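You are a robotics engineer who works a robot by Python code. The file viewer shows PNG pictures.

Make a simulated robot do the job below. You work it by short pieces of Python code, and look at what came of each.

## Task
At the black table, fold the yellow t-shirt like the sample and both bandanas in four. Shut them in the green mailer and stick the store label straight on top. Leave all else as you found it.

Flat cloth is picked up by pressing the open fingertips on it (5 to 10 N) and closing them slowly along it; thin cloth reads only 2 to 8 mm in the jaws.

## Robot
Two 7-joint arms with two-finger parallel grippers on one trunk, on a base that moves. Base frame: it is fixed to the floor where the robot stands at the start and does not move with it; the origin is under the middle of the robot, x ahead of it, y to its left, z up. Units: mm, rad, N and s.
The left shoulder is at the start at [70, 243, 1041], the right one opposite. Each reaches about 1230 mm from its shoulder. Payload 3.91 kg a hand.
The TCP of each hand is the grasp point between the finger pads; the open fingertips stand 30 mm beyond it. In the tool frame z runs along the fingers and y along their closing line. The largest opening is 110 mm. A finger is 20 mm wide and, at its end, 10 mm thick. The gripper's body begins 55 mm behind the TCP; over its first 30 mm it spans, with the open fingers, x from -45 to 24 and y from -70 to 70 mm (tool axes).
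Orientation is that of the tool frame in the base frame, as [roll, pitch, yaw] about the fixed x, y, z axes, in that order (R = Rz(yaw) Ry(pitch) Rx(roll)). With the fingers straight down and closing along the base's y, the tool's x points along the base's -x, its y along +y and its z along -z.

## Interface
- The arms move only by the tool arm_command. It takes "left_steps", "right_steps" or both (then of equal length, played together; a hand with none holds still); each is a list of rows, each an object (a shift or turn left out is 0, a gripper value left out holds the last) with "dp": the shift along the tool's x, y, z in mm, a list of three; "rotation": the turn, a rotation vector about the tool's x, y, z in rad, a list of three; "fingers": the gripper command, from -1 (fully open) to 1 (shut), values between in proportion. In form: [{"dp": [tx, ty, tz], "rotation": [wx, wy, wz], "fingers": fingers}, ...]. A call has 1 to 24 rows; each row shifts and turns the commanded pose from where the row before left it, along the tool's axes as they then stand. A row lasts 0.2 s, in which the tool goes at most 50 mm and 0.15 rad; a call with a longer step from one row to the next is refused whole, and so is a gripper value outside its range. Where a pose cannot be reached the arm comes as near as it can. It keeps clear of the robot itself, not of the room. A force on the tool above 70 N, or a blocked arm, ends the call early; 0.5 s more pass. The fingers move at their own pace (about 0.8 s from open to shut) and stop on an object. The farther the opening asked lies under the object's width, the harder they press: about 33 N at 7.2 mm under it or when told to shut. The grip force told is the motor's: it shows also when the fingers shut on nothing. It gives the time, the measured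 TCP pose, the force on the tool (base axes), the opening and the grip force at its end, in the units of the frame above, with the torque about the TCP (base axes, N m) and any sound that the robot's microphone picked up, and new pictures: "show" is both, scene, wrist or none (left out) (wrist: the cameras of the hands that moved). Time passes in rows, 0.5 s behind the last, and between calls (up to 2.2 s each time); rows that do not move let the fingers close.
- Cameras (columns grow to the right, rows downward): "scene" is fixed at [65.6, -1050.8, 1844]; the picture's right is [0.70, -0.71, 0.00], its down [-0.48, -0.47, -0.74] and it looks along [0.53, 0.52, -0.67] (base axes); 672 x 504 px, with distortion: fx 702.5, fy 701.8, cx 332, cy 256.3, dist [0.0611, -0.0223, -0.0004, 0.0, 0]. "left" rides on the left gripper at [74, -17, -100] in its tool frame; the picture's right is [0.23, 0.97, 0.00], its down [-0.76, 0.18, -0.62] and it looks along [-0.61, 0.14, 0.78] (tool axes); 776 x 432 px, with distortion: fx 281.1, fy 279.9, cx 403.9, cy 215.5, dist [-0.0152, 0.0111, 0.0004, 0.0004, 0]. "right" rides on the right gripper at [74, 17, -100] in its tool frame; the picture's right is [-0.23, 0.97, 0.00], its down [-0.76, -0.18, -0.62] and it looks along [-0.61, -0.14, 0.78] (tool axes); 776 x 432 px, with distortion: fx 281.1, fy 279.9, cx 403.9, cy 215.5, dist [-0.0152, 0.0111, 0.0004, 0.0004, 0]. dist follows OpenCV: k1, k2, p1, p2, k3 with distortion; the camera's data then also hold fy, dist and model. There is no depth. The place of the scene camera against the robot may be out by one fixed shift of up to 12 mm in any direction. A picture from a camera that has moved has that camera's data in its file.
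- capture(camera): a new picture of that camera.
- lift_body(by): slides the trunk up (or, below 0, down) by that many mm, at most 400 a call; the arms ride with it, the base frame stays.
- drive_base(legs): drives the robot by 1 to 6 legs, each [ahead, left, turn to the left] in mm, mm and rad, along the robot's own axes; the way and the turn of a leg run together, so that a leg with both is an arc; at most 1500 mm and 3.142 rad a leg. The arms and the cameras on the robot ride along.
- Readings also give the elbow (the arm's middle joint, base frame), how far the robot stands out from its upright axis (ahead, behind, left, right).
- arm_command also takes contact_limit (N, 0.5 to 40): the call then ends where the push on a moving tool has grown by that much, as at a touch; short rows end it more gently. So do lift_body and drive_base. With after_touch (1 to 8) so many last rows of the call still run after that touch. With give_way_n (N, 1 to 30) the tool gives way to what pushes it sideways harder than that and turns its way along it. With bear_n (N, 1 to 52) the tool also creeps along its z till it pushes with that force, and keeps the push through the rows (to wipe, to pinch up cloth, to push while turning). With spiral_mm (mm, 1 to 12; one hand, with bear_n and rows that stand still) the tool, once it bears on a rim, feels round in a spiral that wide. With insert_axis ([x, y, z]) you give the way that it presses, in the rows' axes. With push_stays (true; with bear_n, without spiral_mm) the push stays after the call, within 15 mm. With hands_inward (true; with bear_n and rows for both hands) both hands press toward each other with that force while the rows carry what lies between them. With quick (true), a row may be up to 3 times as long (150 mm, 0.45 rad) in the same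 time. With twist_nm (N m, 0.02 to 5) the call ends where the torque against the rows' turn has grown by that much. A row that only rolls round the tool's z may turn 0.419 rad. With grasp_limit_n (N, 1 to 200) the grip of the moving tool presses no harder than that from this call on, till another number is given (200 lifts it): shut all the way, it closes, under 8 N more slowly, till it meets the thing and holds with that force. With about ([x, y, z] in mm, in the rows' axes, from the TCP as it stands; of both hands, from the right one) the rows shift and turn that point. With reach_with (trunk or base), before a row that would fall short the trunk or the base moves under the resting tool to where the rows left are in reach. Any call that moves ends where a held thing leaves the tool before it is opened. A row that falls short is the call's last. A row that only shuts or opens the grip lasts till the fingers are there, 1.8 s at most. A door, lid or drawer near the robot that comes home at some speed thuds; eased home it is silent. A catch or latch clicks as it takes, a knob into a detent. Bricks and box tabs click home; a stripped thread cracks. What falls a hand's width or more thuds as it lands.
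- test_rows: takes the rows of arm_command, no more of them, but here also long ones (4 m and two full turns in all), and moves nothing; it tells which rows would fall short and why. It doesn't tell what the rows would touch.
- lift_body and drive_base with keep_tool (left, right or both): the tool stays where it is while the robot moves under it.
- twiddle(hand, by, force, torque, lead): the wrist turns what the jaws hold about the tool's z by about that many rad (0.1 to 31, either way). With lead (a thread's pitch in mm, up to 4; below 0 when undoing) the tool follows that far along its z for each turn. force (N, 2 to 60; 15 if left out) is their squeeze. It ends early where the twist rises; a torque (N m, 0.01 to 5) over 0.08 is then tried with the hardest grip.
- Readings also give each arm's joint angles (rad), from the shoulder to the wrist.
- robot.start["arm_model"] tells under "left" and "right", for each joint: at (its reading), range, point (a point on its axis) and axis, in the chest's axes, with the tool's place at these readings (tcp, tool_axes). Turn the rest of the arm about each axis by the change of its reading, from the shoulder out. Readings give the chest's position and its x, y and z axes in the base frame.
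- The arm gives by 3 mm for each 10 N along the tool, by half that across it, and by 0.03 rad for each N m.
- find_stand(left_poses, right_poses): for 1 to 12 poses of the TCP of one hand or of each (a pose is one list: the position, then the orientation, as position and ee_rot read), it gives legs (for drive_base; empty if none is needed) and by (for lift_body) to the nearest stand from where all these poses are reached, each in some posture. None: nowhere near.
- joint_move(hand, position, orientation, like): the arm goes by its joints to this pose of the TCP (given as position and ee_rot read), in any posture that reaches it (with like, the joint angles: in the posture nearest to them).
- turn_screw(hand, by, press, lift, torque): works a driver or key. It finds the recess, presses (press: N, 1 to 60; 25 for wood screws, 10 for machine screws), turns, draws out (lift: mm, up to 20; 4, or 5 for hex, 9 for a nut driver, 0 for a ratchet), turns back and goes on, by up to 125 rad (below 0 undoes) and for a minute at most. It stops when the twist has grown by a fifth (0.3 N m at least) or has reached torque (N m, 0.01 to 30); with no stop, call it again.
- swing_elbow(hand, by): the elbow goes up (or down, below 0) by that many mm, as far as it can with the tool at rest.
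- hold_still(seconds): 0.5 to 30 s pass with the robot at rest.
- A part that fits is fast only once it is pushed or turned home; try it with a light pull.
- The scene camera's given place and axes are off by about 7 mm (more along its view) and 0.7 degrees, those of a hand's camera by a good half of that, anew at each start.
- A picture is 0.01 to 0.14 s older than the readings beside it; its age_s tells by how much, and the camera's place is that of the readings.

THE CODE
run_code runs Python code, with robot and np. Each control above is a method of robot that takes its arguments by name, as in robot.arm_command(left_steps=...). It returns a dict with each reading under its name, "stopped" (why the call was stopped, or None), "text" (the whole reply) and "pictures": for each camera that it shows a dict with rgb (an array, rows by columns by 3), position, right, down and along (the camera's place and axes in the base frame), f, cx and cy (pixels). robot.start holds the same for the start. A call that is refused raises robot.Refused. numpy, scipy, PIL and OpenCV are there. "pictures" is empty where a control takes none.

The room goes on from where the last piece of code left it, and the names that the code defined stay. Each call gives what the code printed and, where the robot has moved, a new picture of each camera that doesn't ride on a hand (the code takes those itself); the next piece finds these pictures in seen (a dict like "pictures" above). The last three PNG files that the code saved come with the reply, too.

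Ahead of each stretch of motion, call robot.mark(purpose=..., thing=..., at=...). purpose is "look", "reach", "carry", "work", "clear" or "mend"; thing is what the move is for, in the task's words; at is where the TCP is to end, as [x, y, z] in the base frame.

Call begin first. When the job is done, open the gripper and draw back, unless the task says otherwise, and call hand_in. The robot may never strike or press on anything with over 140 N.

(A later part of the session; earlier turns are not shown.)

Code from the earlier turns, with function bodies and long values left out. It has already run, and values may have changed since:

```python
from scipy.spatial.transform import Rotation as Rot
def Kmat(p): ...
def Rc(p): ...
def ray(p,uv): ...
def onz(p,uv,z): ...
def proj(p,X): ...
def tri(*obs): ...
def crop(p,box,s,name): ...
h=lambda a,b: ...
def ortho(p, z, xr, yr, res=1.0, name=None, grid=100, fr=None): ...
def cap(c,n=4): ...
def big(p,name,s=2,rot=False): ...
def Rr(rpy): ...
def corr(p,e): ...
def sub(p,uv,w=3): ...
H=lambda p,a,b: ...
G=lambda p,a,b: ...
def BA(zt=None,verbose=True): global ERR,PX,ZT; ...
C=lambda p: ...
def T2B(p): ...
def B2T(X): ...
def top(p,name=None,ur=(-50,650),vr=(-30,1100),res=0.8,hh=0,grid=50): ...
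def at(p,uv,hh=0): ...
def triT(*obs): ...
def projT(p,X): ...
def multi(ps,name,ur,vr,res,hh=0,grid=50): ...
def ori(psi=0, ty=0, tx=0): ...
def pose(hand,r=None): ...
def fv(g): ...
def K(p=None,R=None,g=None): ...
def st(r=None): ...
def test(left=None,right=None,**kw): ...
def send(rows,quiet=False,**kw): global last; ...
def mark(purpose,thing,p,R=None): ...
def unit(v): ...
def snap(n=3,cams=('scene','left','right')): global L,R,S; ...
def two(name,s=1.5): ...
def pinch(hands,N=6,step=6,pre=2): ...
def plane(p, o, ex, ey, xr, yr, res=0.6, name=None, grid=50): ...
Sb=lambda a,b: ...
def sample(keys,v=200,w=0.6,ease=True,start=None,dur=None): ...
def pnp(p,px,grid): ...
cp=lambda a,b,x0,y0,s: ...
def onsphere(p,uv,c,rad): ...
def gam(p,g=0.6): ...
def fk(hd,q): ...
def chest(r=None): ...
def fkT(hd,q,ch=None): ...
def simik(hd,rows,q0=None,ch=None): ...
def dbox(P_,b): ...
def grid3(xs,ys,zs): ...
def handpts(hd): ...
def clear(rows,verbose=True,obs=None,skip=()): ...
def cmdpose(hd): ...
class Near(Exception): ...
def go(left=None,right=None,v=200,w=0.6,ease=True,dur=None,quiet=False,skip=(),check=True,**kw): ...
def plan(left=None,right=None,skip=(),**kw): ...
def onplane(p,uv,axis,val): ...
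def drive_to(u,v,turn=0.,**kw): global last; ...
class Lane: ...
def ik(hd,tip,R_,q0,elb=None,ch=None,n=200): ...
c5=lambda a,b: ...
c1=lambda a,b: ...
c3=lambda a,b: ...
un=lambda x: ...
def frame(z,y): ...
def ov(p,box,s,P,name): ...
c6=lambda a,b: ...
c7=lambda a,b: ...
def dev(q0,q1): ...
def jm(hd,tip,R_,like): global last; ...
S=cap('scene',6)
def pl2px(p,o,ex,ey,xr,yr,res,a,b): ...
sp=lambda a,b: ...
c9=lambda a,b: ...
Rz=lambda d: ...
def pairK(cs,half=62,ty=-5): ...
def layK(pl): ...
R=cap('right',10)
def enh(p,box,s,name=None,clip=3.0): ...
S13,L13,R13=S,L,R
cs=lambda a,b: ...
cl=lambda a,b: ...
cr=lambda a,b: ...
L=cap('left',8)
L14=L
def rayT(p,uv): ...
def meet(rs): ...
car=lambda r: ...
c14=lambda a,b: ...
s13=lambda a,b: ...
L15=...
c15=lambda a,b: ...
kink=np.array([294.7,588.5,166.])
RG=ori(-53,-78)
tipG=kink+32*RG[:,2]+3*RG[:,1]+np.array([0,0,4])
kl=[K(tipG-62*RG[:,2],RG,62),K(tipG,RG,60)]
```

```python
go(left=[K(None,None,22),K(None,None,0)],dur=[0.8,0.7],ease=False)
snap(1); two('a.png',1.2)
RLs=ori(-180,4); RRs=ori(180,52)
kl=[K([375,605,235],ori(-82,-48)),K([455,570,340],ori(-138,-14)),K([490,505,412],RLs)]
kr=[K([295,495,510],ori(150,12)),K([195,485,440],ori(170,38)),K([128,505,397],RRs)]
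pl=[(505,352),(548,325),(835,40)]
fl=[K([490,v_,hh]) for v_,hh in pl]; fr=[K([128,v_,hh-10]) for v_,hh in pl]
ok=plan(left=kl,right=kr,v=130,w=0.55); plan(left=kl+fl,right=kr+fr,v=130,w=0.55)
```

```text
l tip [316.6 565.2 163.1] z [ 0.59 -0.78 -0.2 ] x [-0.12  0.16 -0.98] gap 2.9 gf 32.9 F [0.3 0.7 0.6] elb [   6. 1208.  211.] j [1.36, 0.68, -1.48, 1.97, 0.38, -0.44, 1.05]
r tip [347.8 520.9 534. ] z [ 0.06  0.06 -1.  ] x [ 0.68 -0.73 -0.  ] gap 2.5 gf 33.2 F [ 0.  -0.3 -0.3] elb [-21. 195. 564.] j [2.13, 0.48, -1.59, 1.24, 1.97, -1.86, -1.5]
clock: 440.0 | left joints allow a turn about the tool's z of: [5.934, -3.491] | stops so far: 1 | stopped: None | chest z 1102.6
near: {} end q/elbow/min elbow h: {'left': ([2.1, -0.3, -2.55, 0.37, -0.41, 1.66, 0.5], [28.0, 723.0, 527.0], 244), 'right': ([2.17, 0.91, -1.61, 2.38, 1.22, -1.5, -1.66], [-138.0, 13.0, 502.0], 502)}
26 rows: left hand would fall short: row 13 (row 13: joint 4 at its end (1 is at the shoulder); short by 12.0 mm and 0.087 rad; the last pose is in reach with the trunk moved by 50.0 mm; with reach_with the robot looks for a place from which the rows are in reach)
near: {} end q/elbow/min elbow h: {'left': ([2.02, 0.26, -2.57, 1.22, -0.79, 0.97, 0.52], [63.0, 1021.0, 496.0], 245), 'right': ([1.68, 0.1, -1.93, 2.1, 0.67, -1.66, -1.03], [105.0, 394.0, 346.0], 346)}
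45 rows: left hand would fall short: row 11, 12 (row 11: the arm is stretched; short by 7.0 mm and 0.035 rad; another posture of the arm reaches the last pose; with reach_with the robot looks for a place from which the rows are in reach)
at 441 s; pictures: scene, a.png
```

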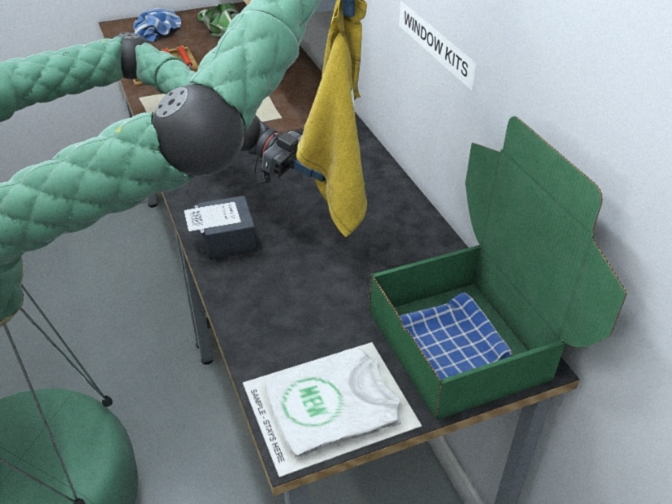

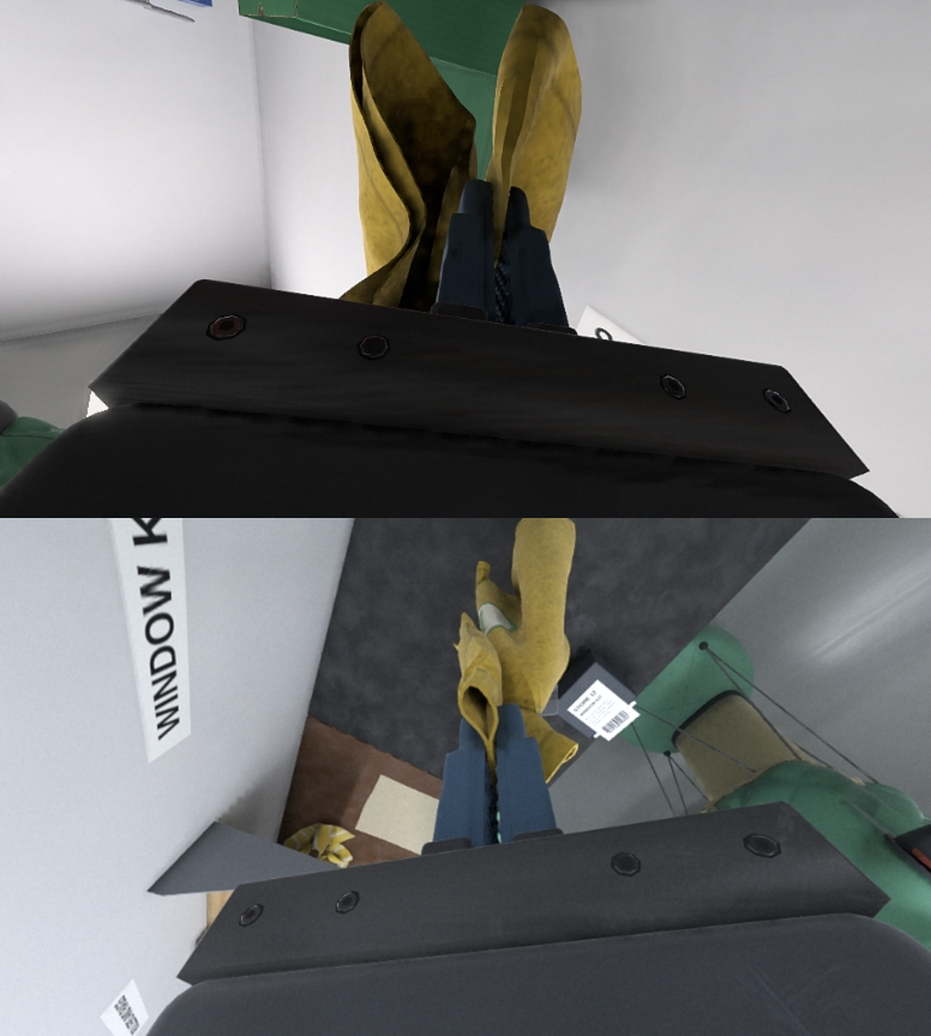

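```python
v0=560
kl=[K([350,600,215],ori(-54,-42)),K([430,595,320],ori(-112,-10)),K([484,v0,405],RLs)]
kr=[K([305,505,515],ori(147,8)),K([200,515,445],ori(168,35)),K([120,v0,392],RRs)]
pl=[(v0-15,350),(v0+28,323),(v0+315,40)]
fl=[K([484,v_,hh]) for v_,hh in pl]; fr=[K([120,v_,hh-8]) for v_,hh in pl]
ok=plan(left=kl,right=kr,v=130,w=0.55); plan(left=kl+fl,right=kr+fr,v=130,w=0.55)
```

```text
near: {} end q/elbow/min elbow h: {'left': ([1.99, -0.04, -1.75, 0.65, 1.92, -1.73, -2.45], [67.0, 843.0, 508.0], 239), 'right': ([2.17, 0.78, -1.62, 2.37, 1.22, -1.54, -1.55], [-99.0, 62.0, 530.0], 530)}
29 rows: every row is in reach
near: {('left', 'fore', 'shelf'): (16, 48)} end q/elbow/min elbow h: {'left': ([1.72, 0.54, -1.91, 1.24, 1.73, -1.31, -2.46], [53.0, 1147.0, 356.0], 240), 'right': ([1.71, 0.01, -1.94, 2.05, 0.72, -1.65, -1.0], [104.0, 442.0, 360.0], 360)}
48 rows: every row is in reach
at 441 s; pictures: scene
```

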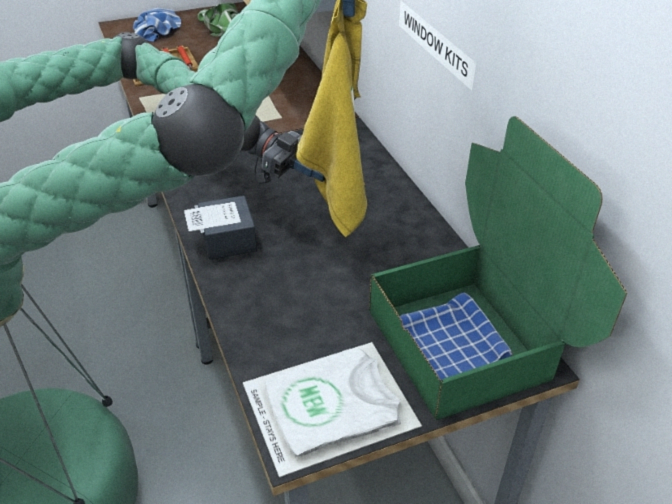

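```python
mark('work','yellow t-shirt, spread',[484,v0,405],RLs)
go(left=kl,right=kr,v=130,w=0.55); robot.hold_still(seconds=2)
```

```text
l tip [485.1 556.9 404.8] z [ 0.07  0.01 -1.  ] x [ 1.   -0.    0.07] gap 2.7 gf 32.7 F [-0.6  0.7  0.1] elb [ 63. 842. 507.] j [1.98, -0.03, -1.71, 0.64, 1.88, -1.75, -2.46]
r tip [120.3 560.3 391.4] z [ 0.79 -0.   -0.62] x [0.62 0.01 0.79] gap 2.7 gf 33.4 F [ 0.3 -0.6 -0.6] elb [-114.   66.  554.] j [2.24, 0.76, -1.69, 2.37, 1.24, -1.5, -1.53]
clock: 449.0 | left joints allow a turn about the tool's z of: [0.524, -5.585] | right joints allow a turn about the tool's z of: [4.712, -1.571] | stops so far: 1 | stopped: None | chest z 1101.8
at 451 s; pictures: scene
```

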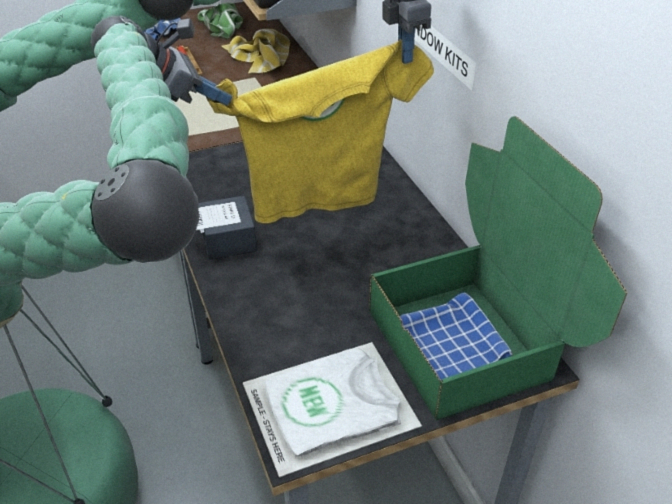

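```python
snap(3); two('a.png',1.3); _=plane(S,[0,v0,0],[1,0,0],[0,0,1],(20,600),(-10,500),0.55,'b.png')
```

```text
at 451 s; pictures: a.png, b.png
```

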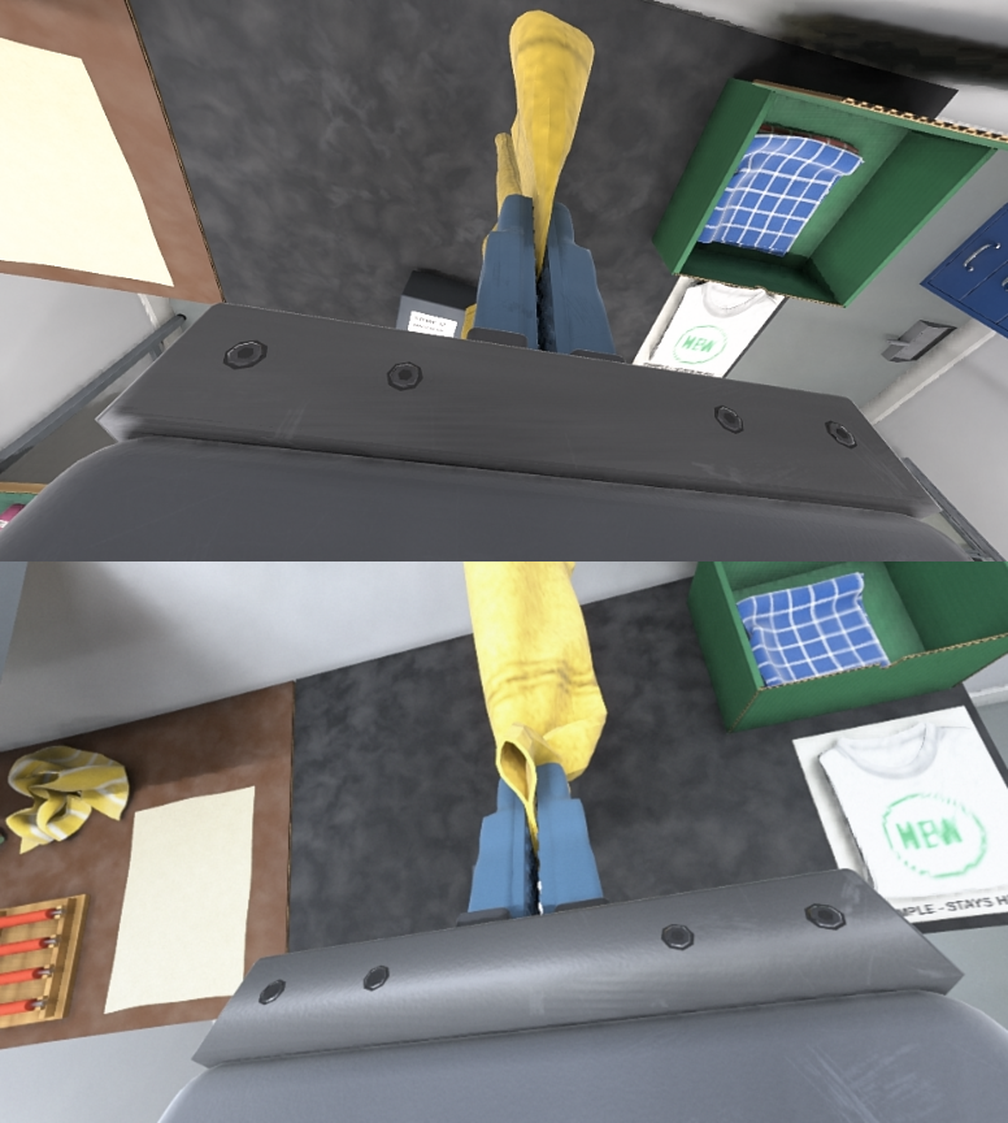

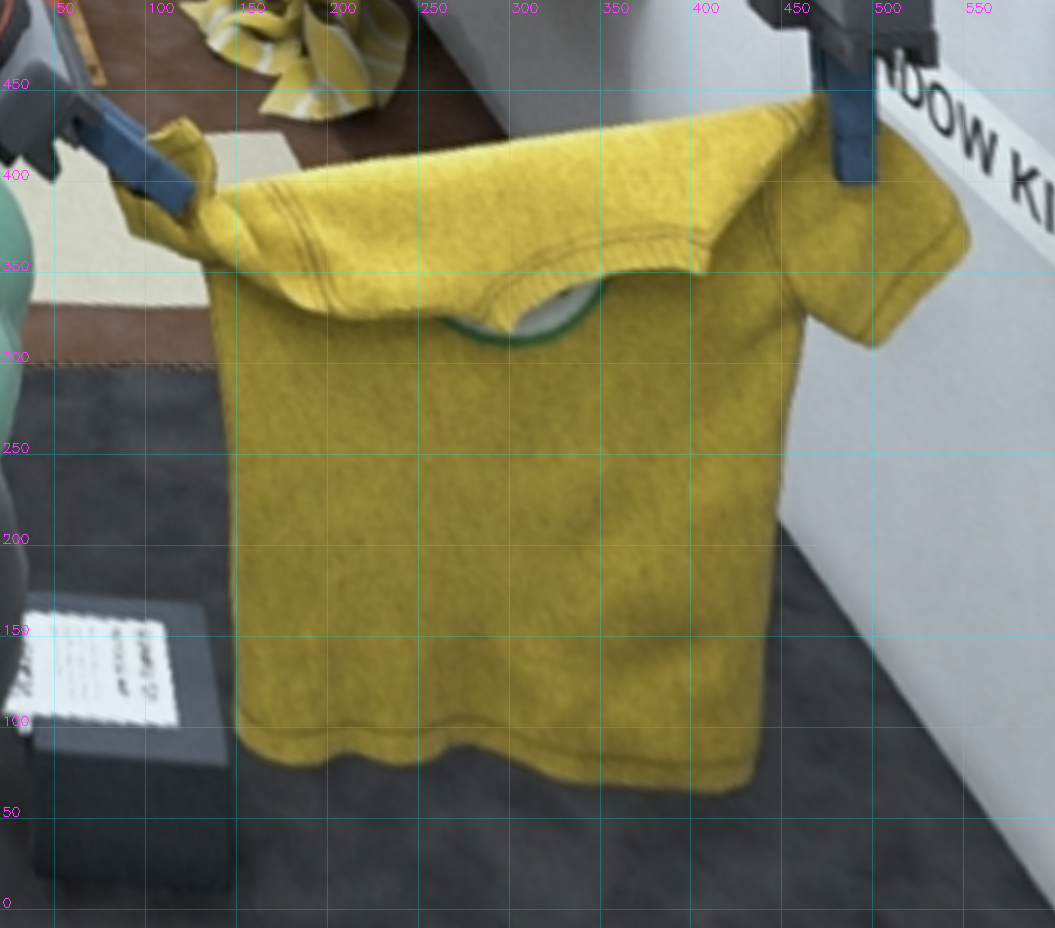

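```python
mark('work','yellow t-shirt, lay flat',[470,795,22],RLs)
drive_to(-503,564,0.0)
def lane(pl,uL0=497,sep=358,v0=462,ang=6):
    a=np.radians(ang); d=np.array([-np.sin(a),np.cos(a),0]); e=np.array([np.cos(a),np.sin(a),0]); kl=[];kr=[]
    for s,hl,hr,roll,sp,ty in pl:
        pL=np.array([uL0,v0+sep/2*np.sin(a),0])+s*d
        kl.append(K(pL+[0,0,hl],ori(-180+ang,5,-roll))); kr.append(K(pL-sp*e+[0,0,hr],Rz(ang)@Rot.from_euler('x',-roll,degrees=True).as_matrix()@ori(180,ty)))
    return kl,kr
print(ori(-180,5,-30)[:,2],(Rot.from_euler('x',-30,degrees=True).as_matrix()@ori(180,52))[:,2])
pl=[(-12,345,318,0,360,50),(32,318,292,3,360,50),(200,150,128,20,358,50),(300,50,42,35,354,50),(322,20,24,40,350,48)]
kl,kr=lane(pl); print(kl[0][0].round(),kr[0][0].round(),kl[-1][0].round(),kr[-1][0].round())
ok=plan(left=kl,right=kr,v=110,w=0.4)
```

```text
base [-504.  565.] -0.009
l tip [484.5 454.4 404. ] z [ 0.07  0.01 -1.  ] x [ 1.   -0.    0.07] gap 2.7 gf 32.6 F [-0.7  0.5 -0.1] elb [ 65. 743. 507.] j [1.98, -0.03, -1.72, 0.64, 1.88, -1.75, -2.45]
r tip [120.6 457.8 391.1] z [ 0.79 -0.   -0.62] x [0.62 0.   0.79] gap 2.7 gf 32.9 F [-0.  -0.8 -0.7] elb [-115.  -33.  553.] j [2.24, 0.77, -1.69, 2.37, 1.24, -1.5, -1.53]
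clock: 453.1 | stops so far: 1 | stopped: None | chest z 1101.7
[ 0.07547909 -0.5        -0.86272992] [ 0.78801075 -0.30783074 -0.53317848]
[498. 469. 345.] [140. 431. 318.] [463. 801.  20.] [115. 764.  24.]
near: {('left', 'fore', 'shelf'): (34, 25), ('right', 'hand', 'table'): (-3, 27), ('right', 'fingers', 'disp'): (13, 23)} end q/elbow/min elbow h: {'left': ([1.43, 0.79, -1.53, 1.3, 2.08, -1.04, -2.74], [-22.0, 1155.0, 242.0], 242), 'right': ([1.83, -0.2, -2.07, 1.91, 1.02, -1.83, -1.45], [78.0, 448.0, 412.0], 412)}
27 rows: every row is in reach
at 454 s; pictures: scene
```

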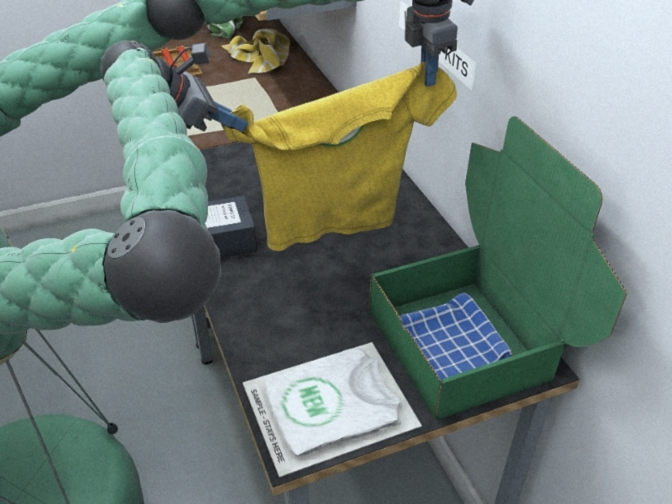

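```python
pl=[(-8,345,320,0,360,50),(36,318,294,3,360,50),(200,152,132,18,358,48),(295,56,52,28,355,45),(320,22,30,32,352,42)]
kl,kr=lane(pl,uL0=500,v0=455,ang=0)
ok=plan(left=kl,right=kr,v=110,w=0.4)
```

```text
near: {('left', 'fore', 'shelf'): (42, 26), ('left', 'hand', 'wall'): (16, 25)} end q/elbow/min elbow h: {'left': ([1.48, 0.66, -1.58, 1.15, 2.02, -1.16, -2.79], [23.0, 1099.0, 258.0], 258), 'right': ([1.82, -0.16, -2.01, 1.8, 1.14, -1.76, -1.4], [83.0, 431.0, 409.0], 409)}
27 rows: every row is in reach
at 456 s; pictures: scene
```

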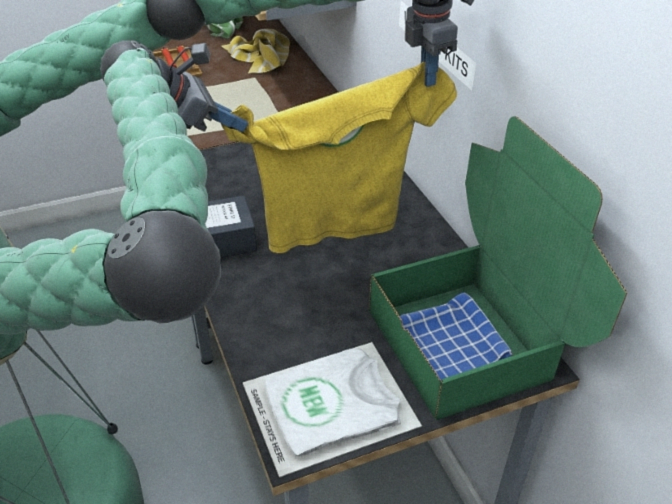

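```python
go(left=kl[:4],right=kr[:4],v=[90,80,120,110],w=0.4)
snap(2); two('a.png',1.3); multi([S,L],'b.png',(50,600),(400,950),0.8,hh=3)
```

```text
l tip [499.  753.6  55.2] z [ 0.08 -0.47 -0.88] x [1.   0.   0.09] gap 2.7 gf 33.0 F [0.3 0.7 0.2] elb [  29. 1089.  287.] j [1.55, 0.63, -1.61, 1.19, 1.96, -1.19, -2.68]
r tip [145.8 750.   49.9] z [ 0.71 -0.33 -0.62] x [0.71 0.33 0.62] gap 2.7 gf 33.4 F [-0.8 -0.2 -0.9] elb [ 83. 390. 427.] j [1.84, -0.08, -1.99, 1.92, 1.08, -1.75, -1.35]
clock: 463.9 | left joints allow a turn about the tool's z of: [0.175, -6.109] | right joints allow a turn about the tool's z of: [4.538, -1.745] | stops so far: 1 | stopped: None | chest z 1099.9
at 464 s; pictures: scene, a.png, b.png
```

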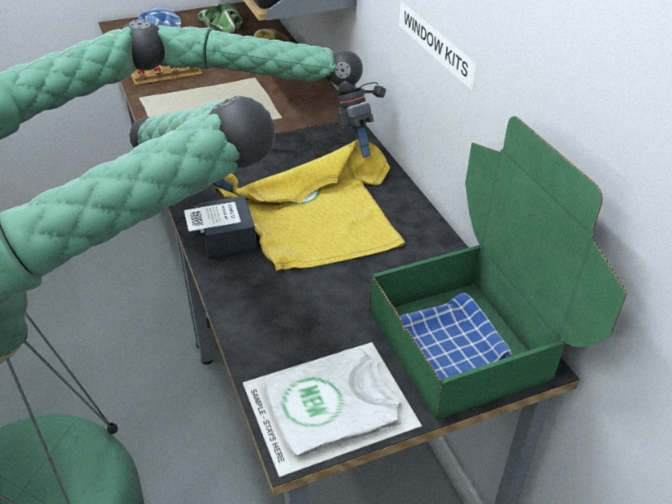

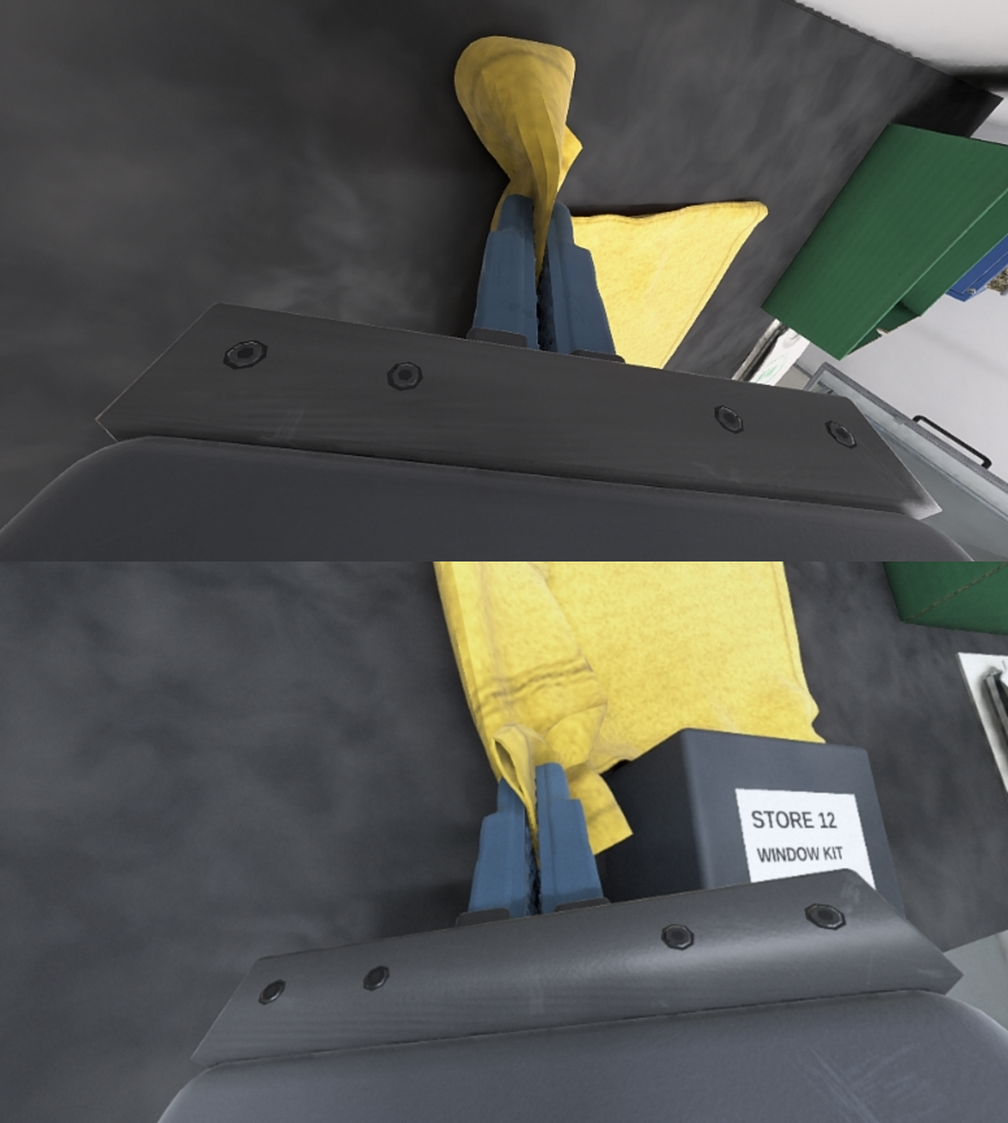

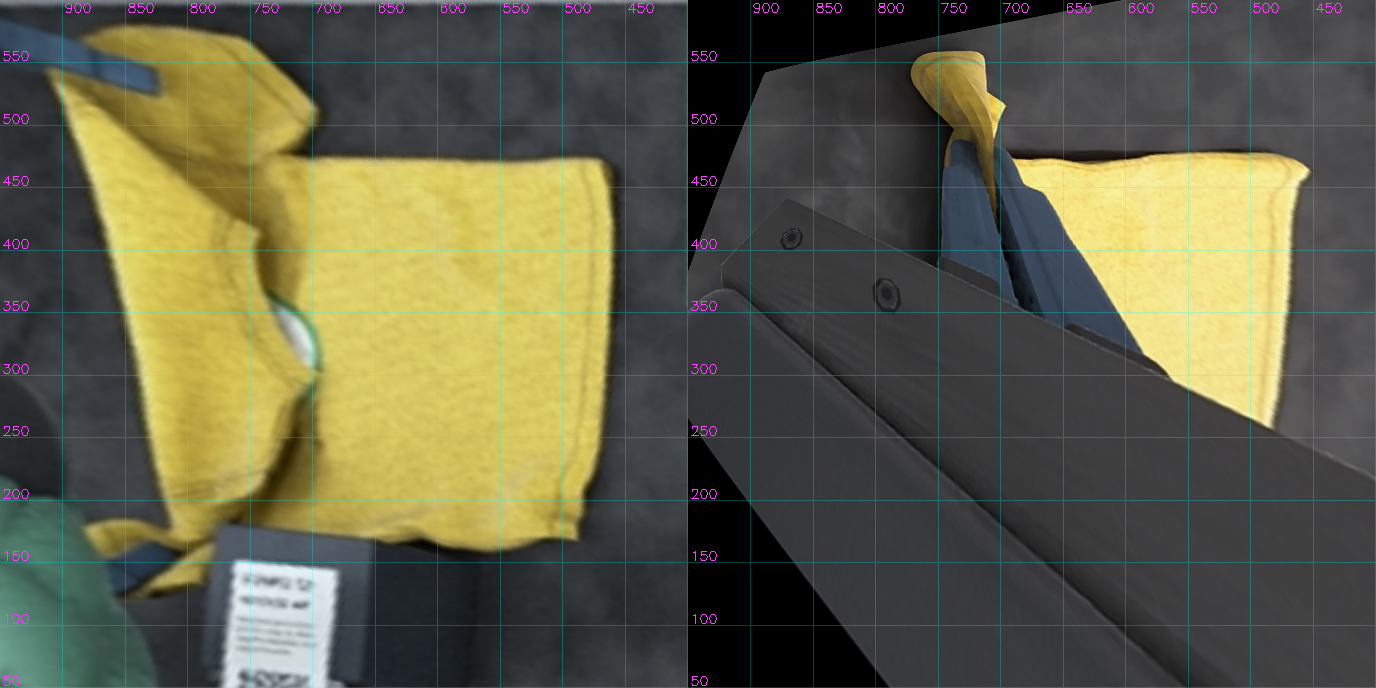

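```python
k2l,k2r=lane([(326,18,29,36,348,42)],uL0=498,v0=455,ang=0)
plan(left=k2l,right=k2r,v=60,w=0.3)
go(left=k2l,right=k2r,v=60,w=0.3,skip=('shelf',),quiet=True)
pR,RR_=pose('right')
mark('clear','yellow t-shirt, near sleeve',pR+[-25,25,55],RR_)
go(right=[K(pR+[0,4,1],None,36),K(pR+[-25,25,60],None,44)],v=90,dur=[0.6,0],skip=('shelf',))
snap(2); two('a.png',1.3); multi([S,R],'b.png',(50,600),(400,950),0.8,hh=3)
```

```text
near: {('left', 'fore', 'shelf'): (39, 3), ('left', 'hand', 'wall'): (17, 6), ('right', 'hand', 'table'): (15, 6)} end q/elbow/min elbow h: {'left': ([1.46, 0.67, -1.54, 1.15, 2.06, -1.15, -2.83], [19.0, 1113.0, 242.0], 242), 'right': ([1.82, -0.18, -2.01, 1.78, 1.16, -1.81, -1.45], [82.0, 451.0, 408.0], 408)}
6 rows: every row is in reach
l tip [498.1 779.5  18. ] z [ 0.07 -0.59 -0.8 ] x [1.   0.   0.08] gap 2.7 gf 33.2 F [0.3 0.8 0.3] elb [  16. 1104.  248.] j [1.45, 0.67, -1.53, 1.14, 2.05, -1.16, -2.82]
r tip [125.7 806.3  90.4] z [ 0.67 -0.44 -0.6 ] x [0.74 0.4  0.54] gap 44.2 gf 0.0 F [-1.   0.  -0.5] elb [ 56. 467. 468.] j [1.92, -0.22, -1.97, 1.78, 1.28, -1.8, -1.44]
clock: 468.5 | right joints allow a turn about the tool's z of: [4.538, -1.571] | stops so far: 1 | stopped: None | chest z 1105.8
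at 468 s; pictures: scene, a.png, b.png
```

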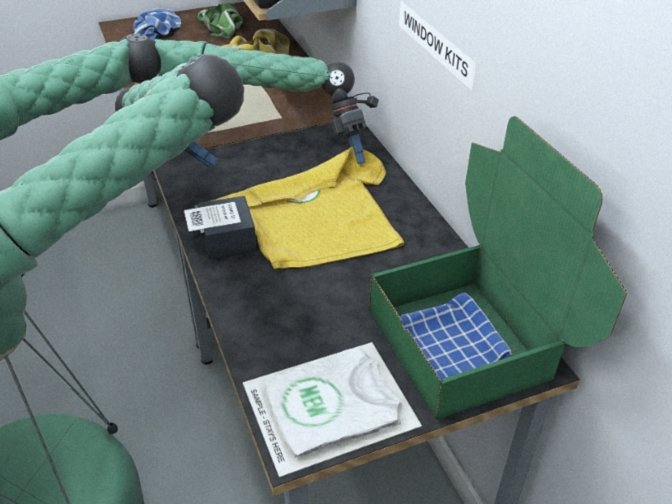

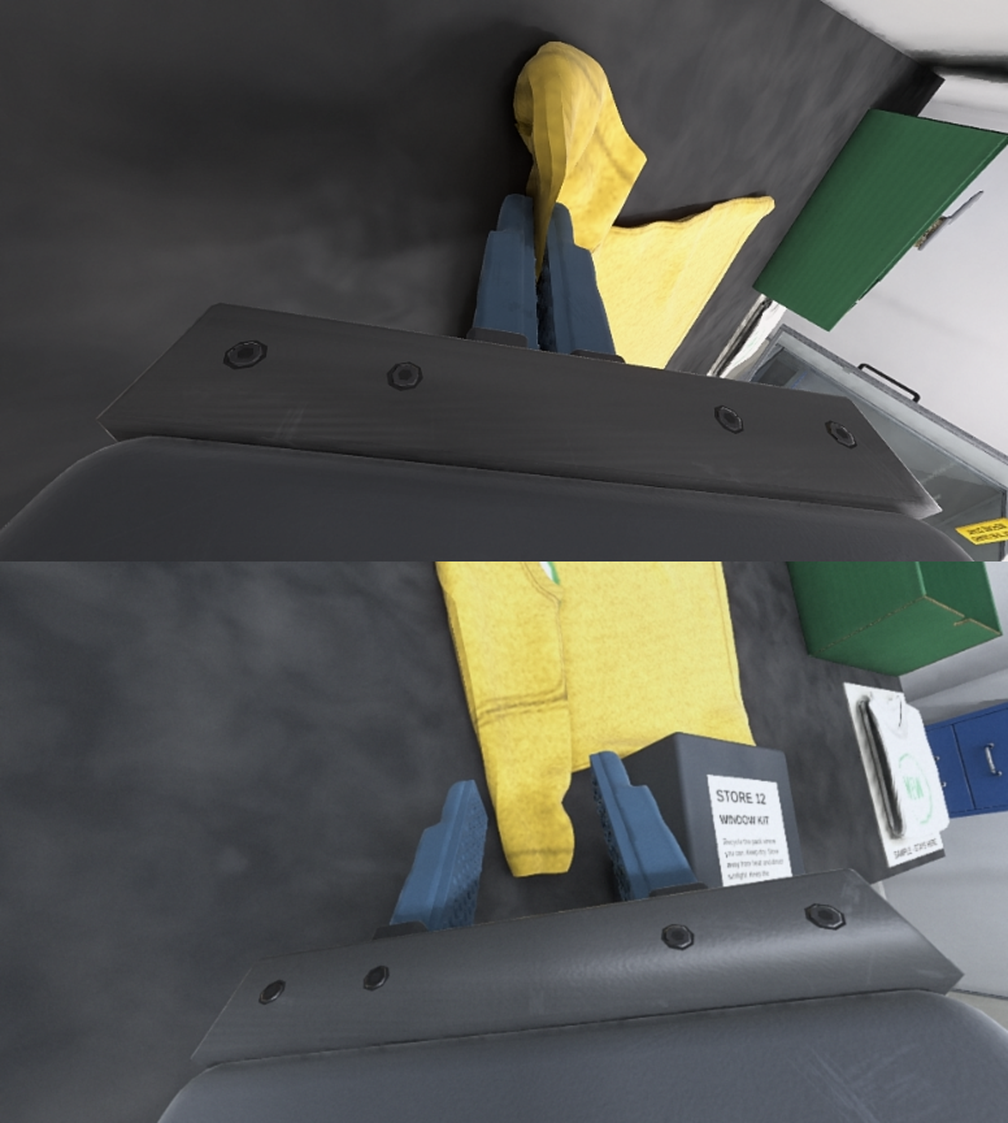

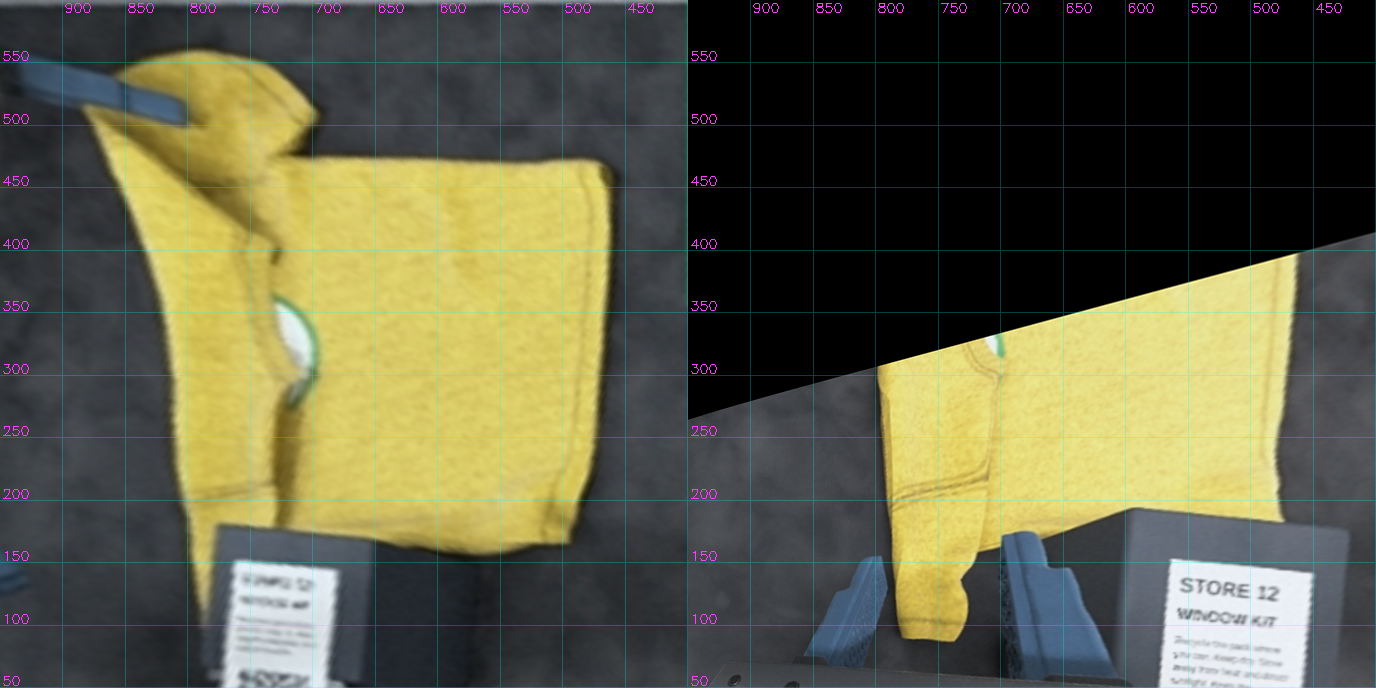

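```python
R16=R; S16=S
RSc=ori(180,-4,45); print(RSc[:,2].round(2))
kr=[K([215,750,115],ori(180,18,5),40),K([250,672,40],RSc,36)]
if plan(right=kr+[K([252,730,24])],v=130,w=0.6,skip=('shelf',)):
    mark('reach','yellow t-shirt, flopped shoulder',[252,730,24],RSc)
    go(right=kr,v=130,w=0.6,skip=('shelf',)); snap(3); two('a.png',1.3); _=enh(R,(200,20,600,260),3,'b.png',2.0)
```

```text
[-0.05  0.71 -0.71]
near: {} end q/elbow/min elbow h: {'right': ([1.33, 0.45, -1.48, 1.7, 1.73, -0.86, -2.03], [53.0, 120.0, 187.0], 187)}
17 rows: every row is in reach
l tip [497.8 779.7  18.2] z [ 0.07 -0.59 -0.8 ] x [1.   0.   0.08] gap 2.7 gf 32.8 F [0.3 0.7 0.5] elb [  14. 1107.  247.] j [1.44, 0.67, -1.53, 1.14, 2.06, -1.16, -2.83]
r tip [250.  671.8  40. ] z [-0.04  0.71 -0.71] x [ 1.   -0.   -0.07] gap 35.2 gf 0.1 F [-0.7 -0.5  2.2] elb [ 29.  65. 195.] j [1.34, 0.55, -1.45, 1.76, 1.76, -0.9, -2.05]
clock: 471.8 | right joints allow a turn about the tool's z of: [5.76, -0.873] | stops so far: 1 | stopped: None | chest z 1105.1
at 472 s; pictures: scene, a.png, b.png
```

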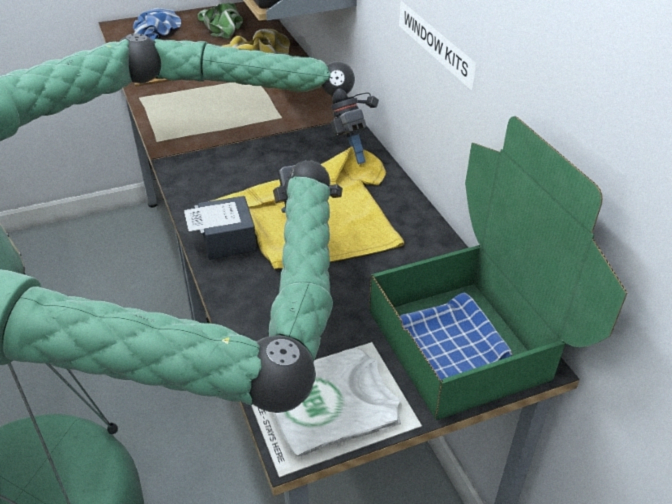

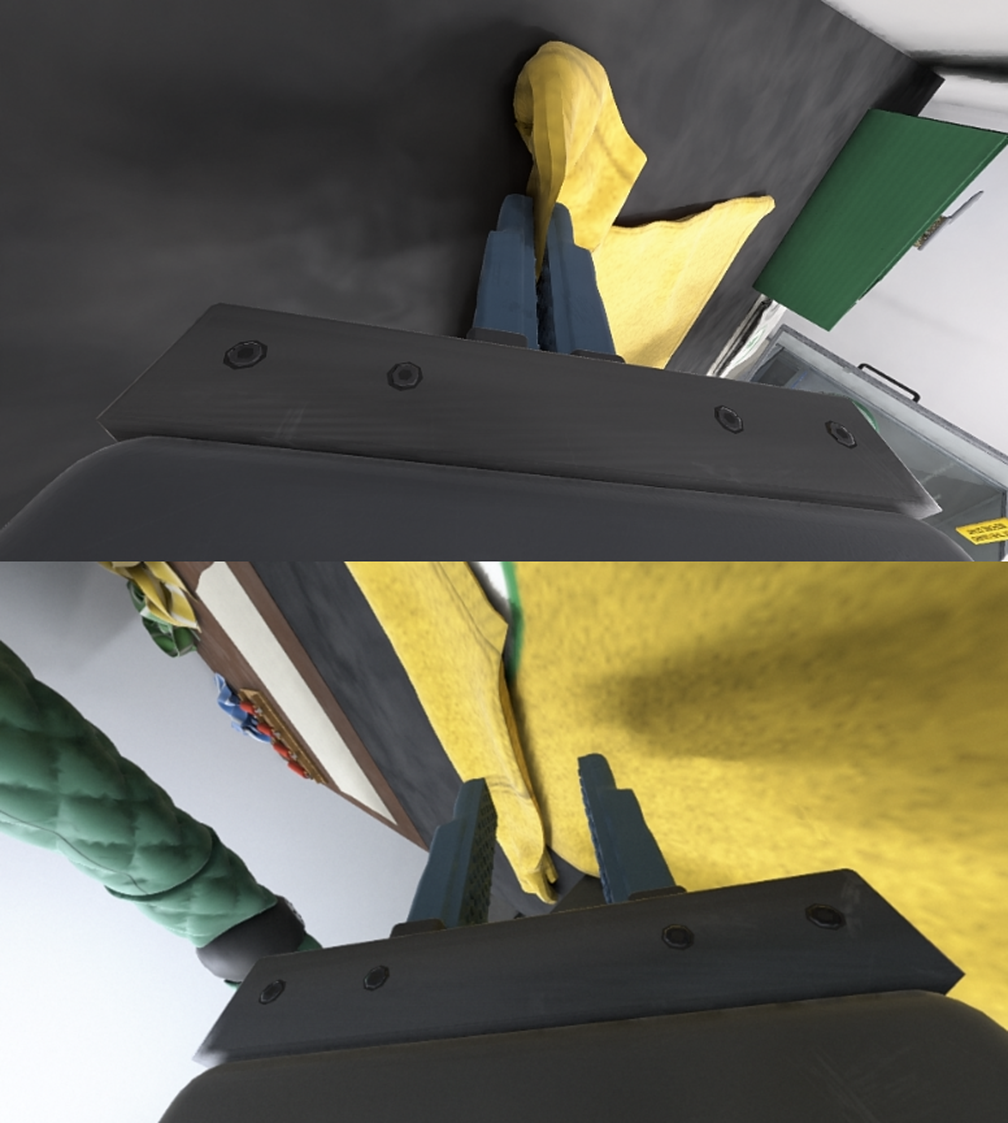

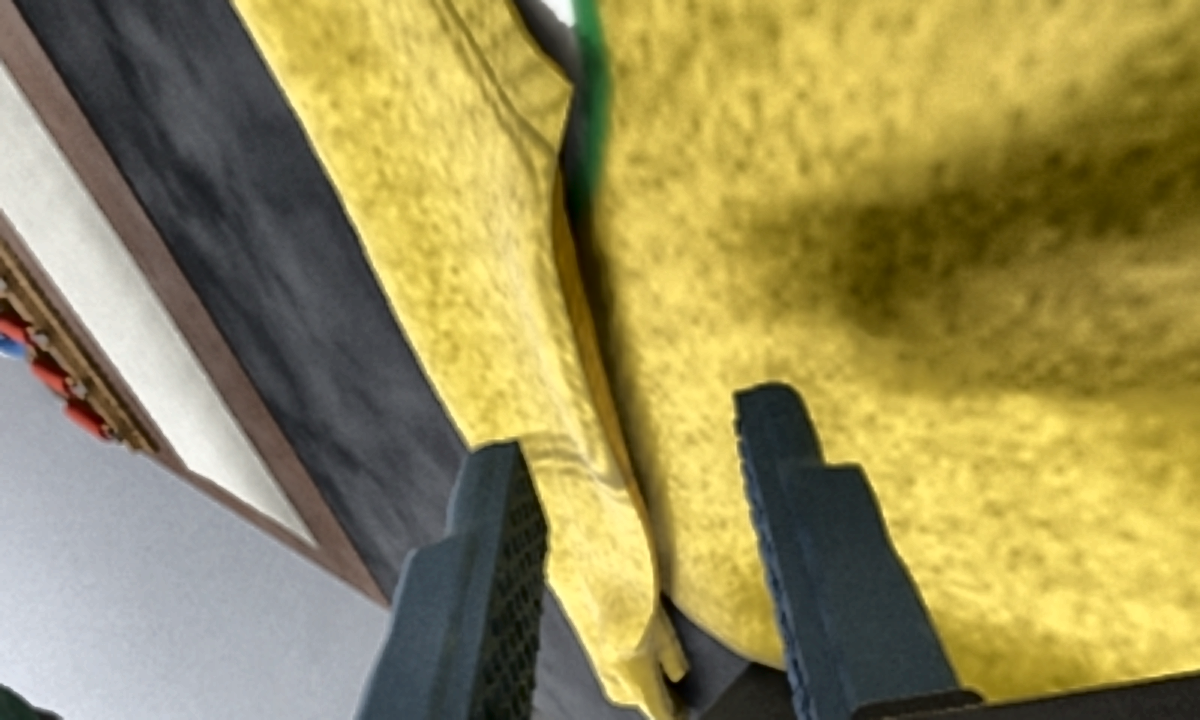

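```python
cr=lambda a,b:cp(a,b,200,20,3); r16=lambda a,b:(a/1.3,(b-561.6)/1.3)
print('neck',*triT((R,cr(572,88)),(R16,r16(562,600))))
print('armhole',*triT((R,cr(612,478)),(R16,r16(567,694))))
for uv in [(560,235),(585,340),(610,420)]: print('lip top',[at(R,cr(*uv),hh) for hh in(18,26)])
for uv in [(575,240),(602,345),(622,420)]: print('lip bot',[at(R,cr(*uv),hh) for hh in(6,12)])
_=enh(R16,(330,0,470,260),4,'a.png',2.0)
```

```text
neck [300.3 699.8   5.3] [1.5, 1.5]
armhole [214.7 717.6  13. ] [0.1, 0.1]
lip top [array([280.1, 700.9,  18. ]), array([284.1, 690.3,  26. ])]
lip top [array([257.8, 703.7,  18. ]), array([263.6, 692.8,  26. ])]
lip top [array([238.2, 704. ,  18. ]), array([245.4, 693.1,  26. ])]
lip bot [array([273.3, 712.4,   6. ]), array([276.3, 704.7,  12. ])]
lip bot [array([248.8, 714.3,   6. ]), array([253.1, 706.5,  12. ])]
lip bot [array([228.2, 715.6,   6. ]), array([233.6, 707.7,  12. ])]
at 472 s; pictures: a.png
```

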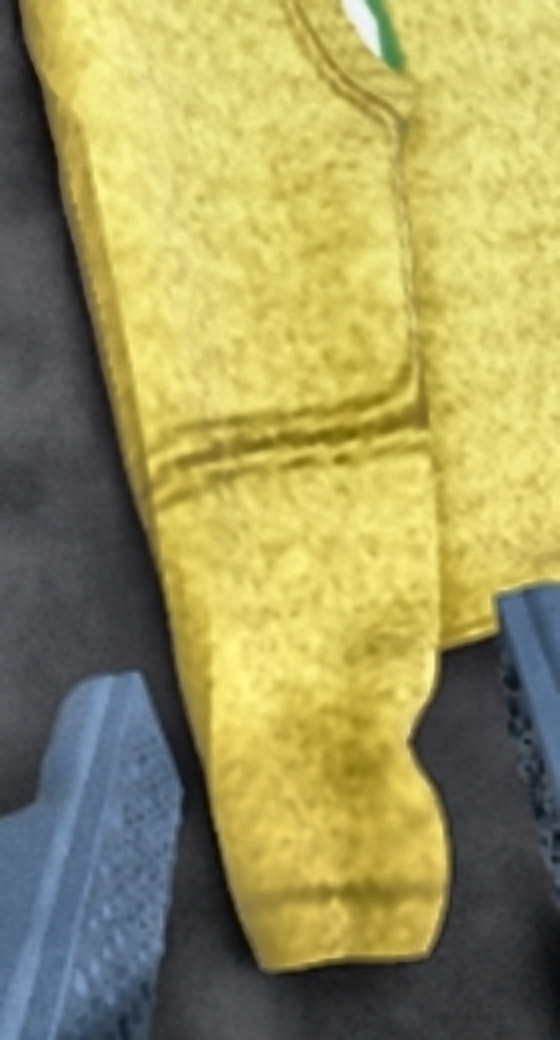

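```python
RSc=ori(180,0,42)
go(right=[K([250,706,23],RSc,30)],v=70,skip=('shelf',),quiet=True)
r=go(right=[K([250,706,11])],v=12,ease=False,skip=('shelf','table'),contact_limit=2.0)
pT=pose('right')[0]; print(pT)
```

```text
l tip [498.  779.5  18. ] z [ 0.07 -0.59 -0.8 ] x [1.   0.   0.08] gap 2.7 gf 32.4 F [0.4 0.5 0.3] elb [  14. 1107.  248.] j [1.44, 0.67, -1.53, 1.14, 2.06, -1.16, -2.83]
r tip [250.1 705.3  14.2] z [-0.    0.67 -0.74] x [ 1.  0. -0.] gap 29.1 gf 0.0 F [-0.5 -0.4  3.3] elb [ 44.  96. 195.] j [1.35, 0.48, -1.5, 1.74, 1.65, -0.88, -2.01]
clock: 474.9 | right joints allow a turn about the tool's z of: [5.76, -0.873] | stops so far: 1 | stopped in row 5 (right hand): the force on the tool changed by as much as was asked; the commanded pose now lies on the row's line, as far along as the tool got | stopped: stopped in row 5 (right hand): the force on the tool changed by as much as was asked; the commanded pose now lies on the row's line, as far along as the tool got | chest z 1105.8
[250.12219988 705.32408762  14.24992331]
at 475 s; pictures: scene
```

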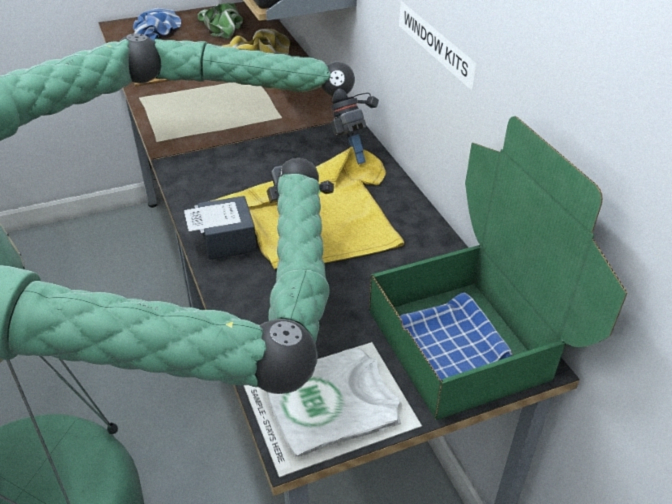

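```python
def gox(hd,keys,start,**kw):
    rows,_=sample({hd:keys},start={hd:start},**kw); return send(rows)
go(right=[K([250,709,16.2]),K([250,741,16.6])],v=45,dur=[0.3,0],check=False)
R=cap('right',3); _=enh(R,(250,60,570,290),4,'b.png',2.0)
```

```text
l tip [498.  779.6  18.1] z [ 0.07 -0.59 -0.8 ] x [1.   0.   0.08] gap 2.7 gf 33.5 F [0.5 0.6 0.3] elb [  14. 1107.  248.] j [1.44, 0.67, -1.53, 1.14, 2.06, -1.16, -2.83]
r tip [249.8 739.8  17. ] z [-0.01  0.67 -0.74] x [ 1.  0. -0.] gap 29.2 gf 0.2 F [-0.3 -0.6  1.4] elb [ 56. 126. 194.] j [1.35, 0.42, -1.5, 1.71, 1.63, -0.88, -1.97]
clock: 477.3 | right joints allow a turn about the tool's z of: [5.061, -0.873] | stops so far: 1 | stopped: None | chest z 1105.8
at 477 s; pictures: scene, b.png
```

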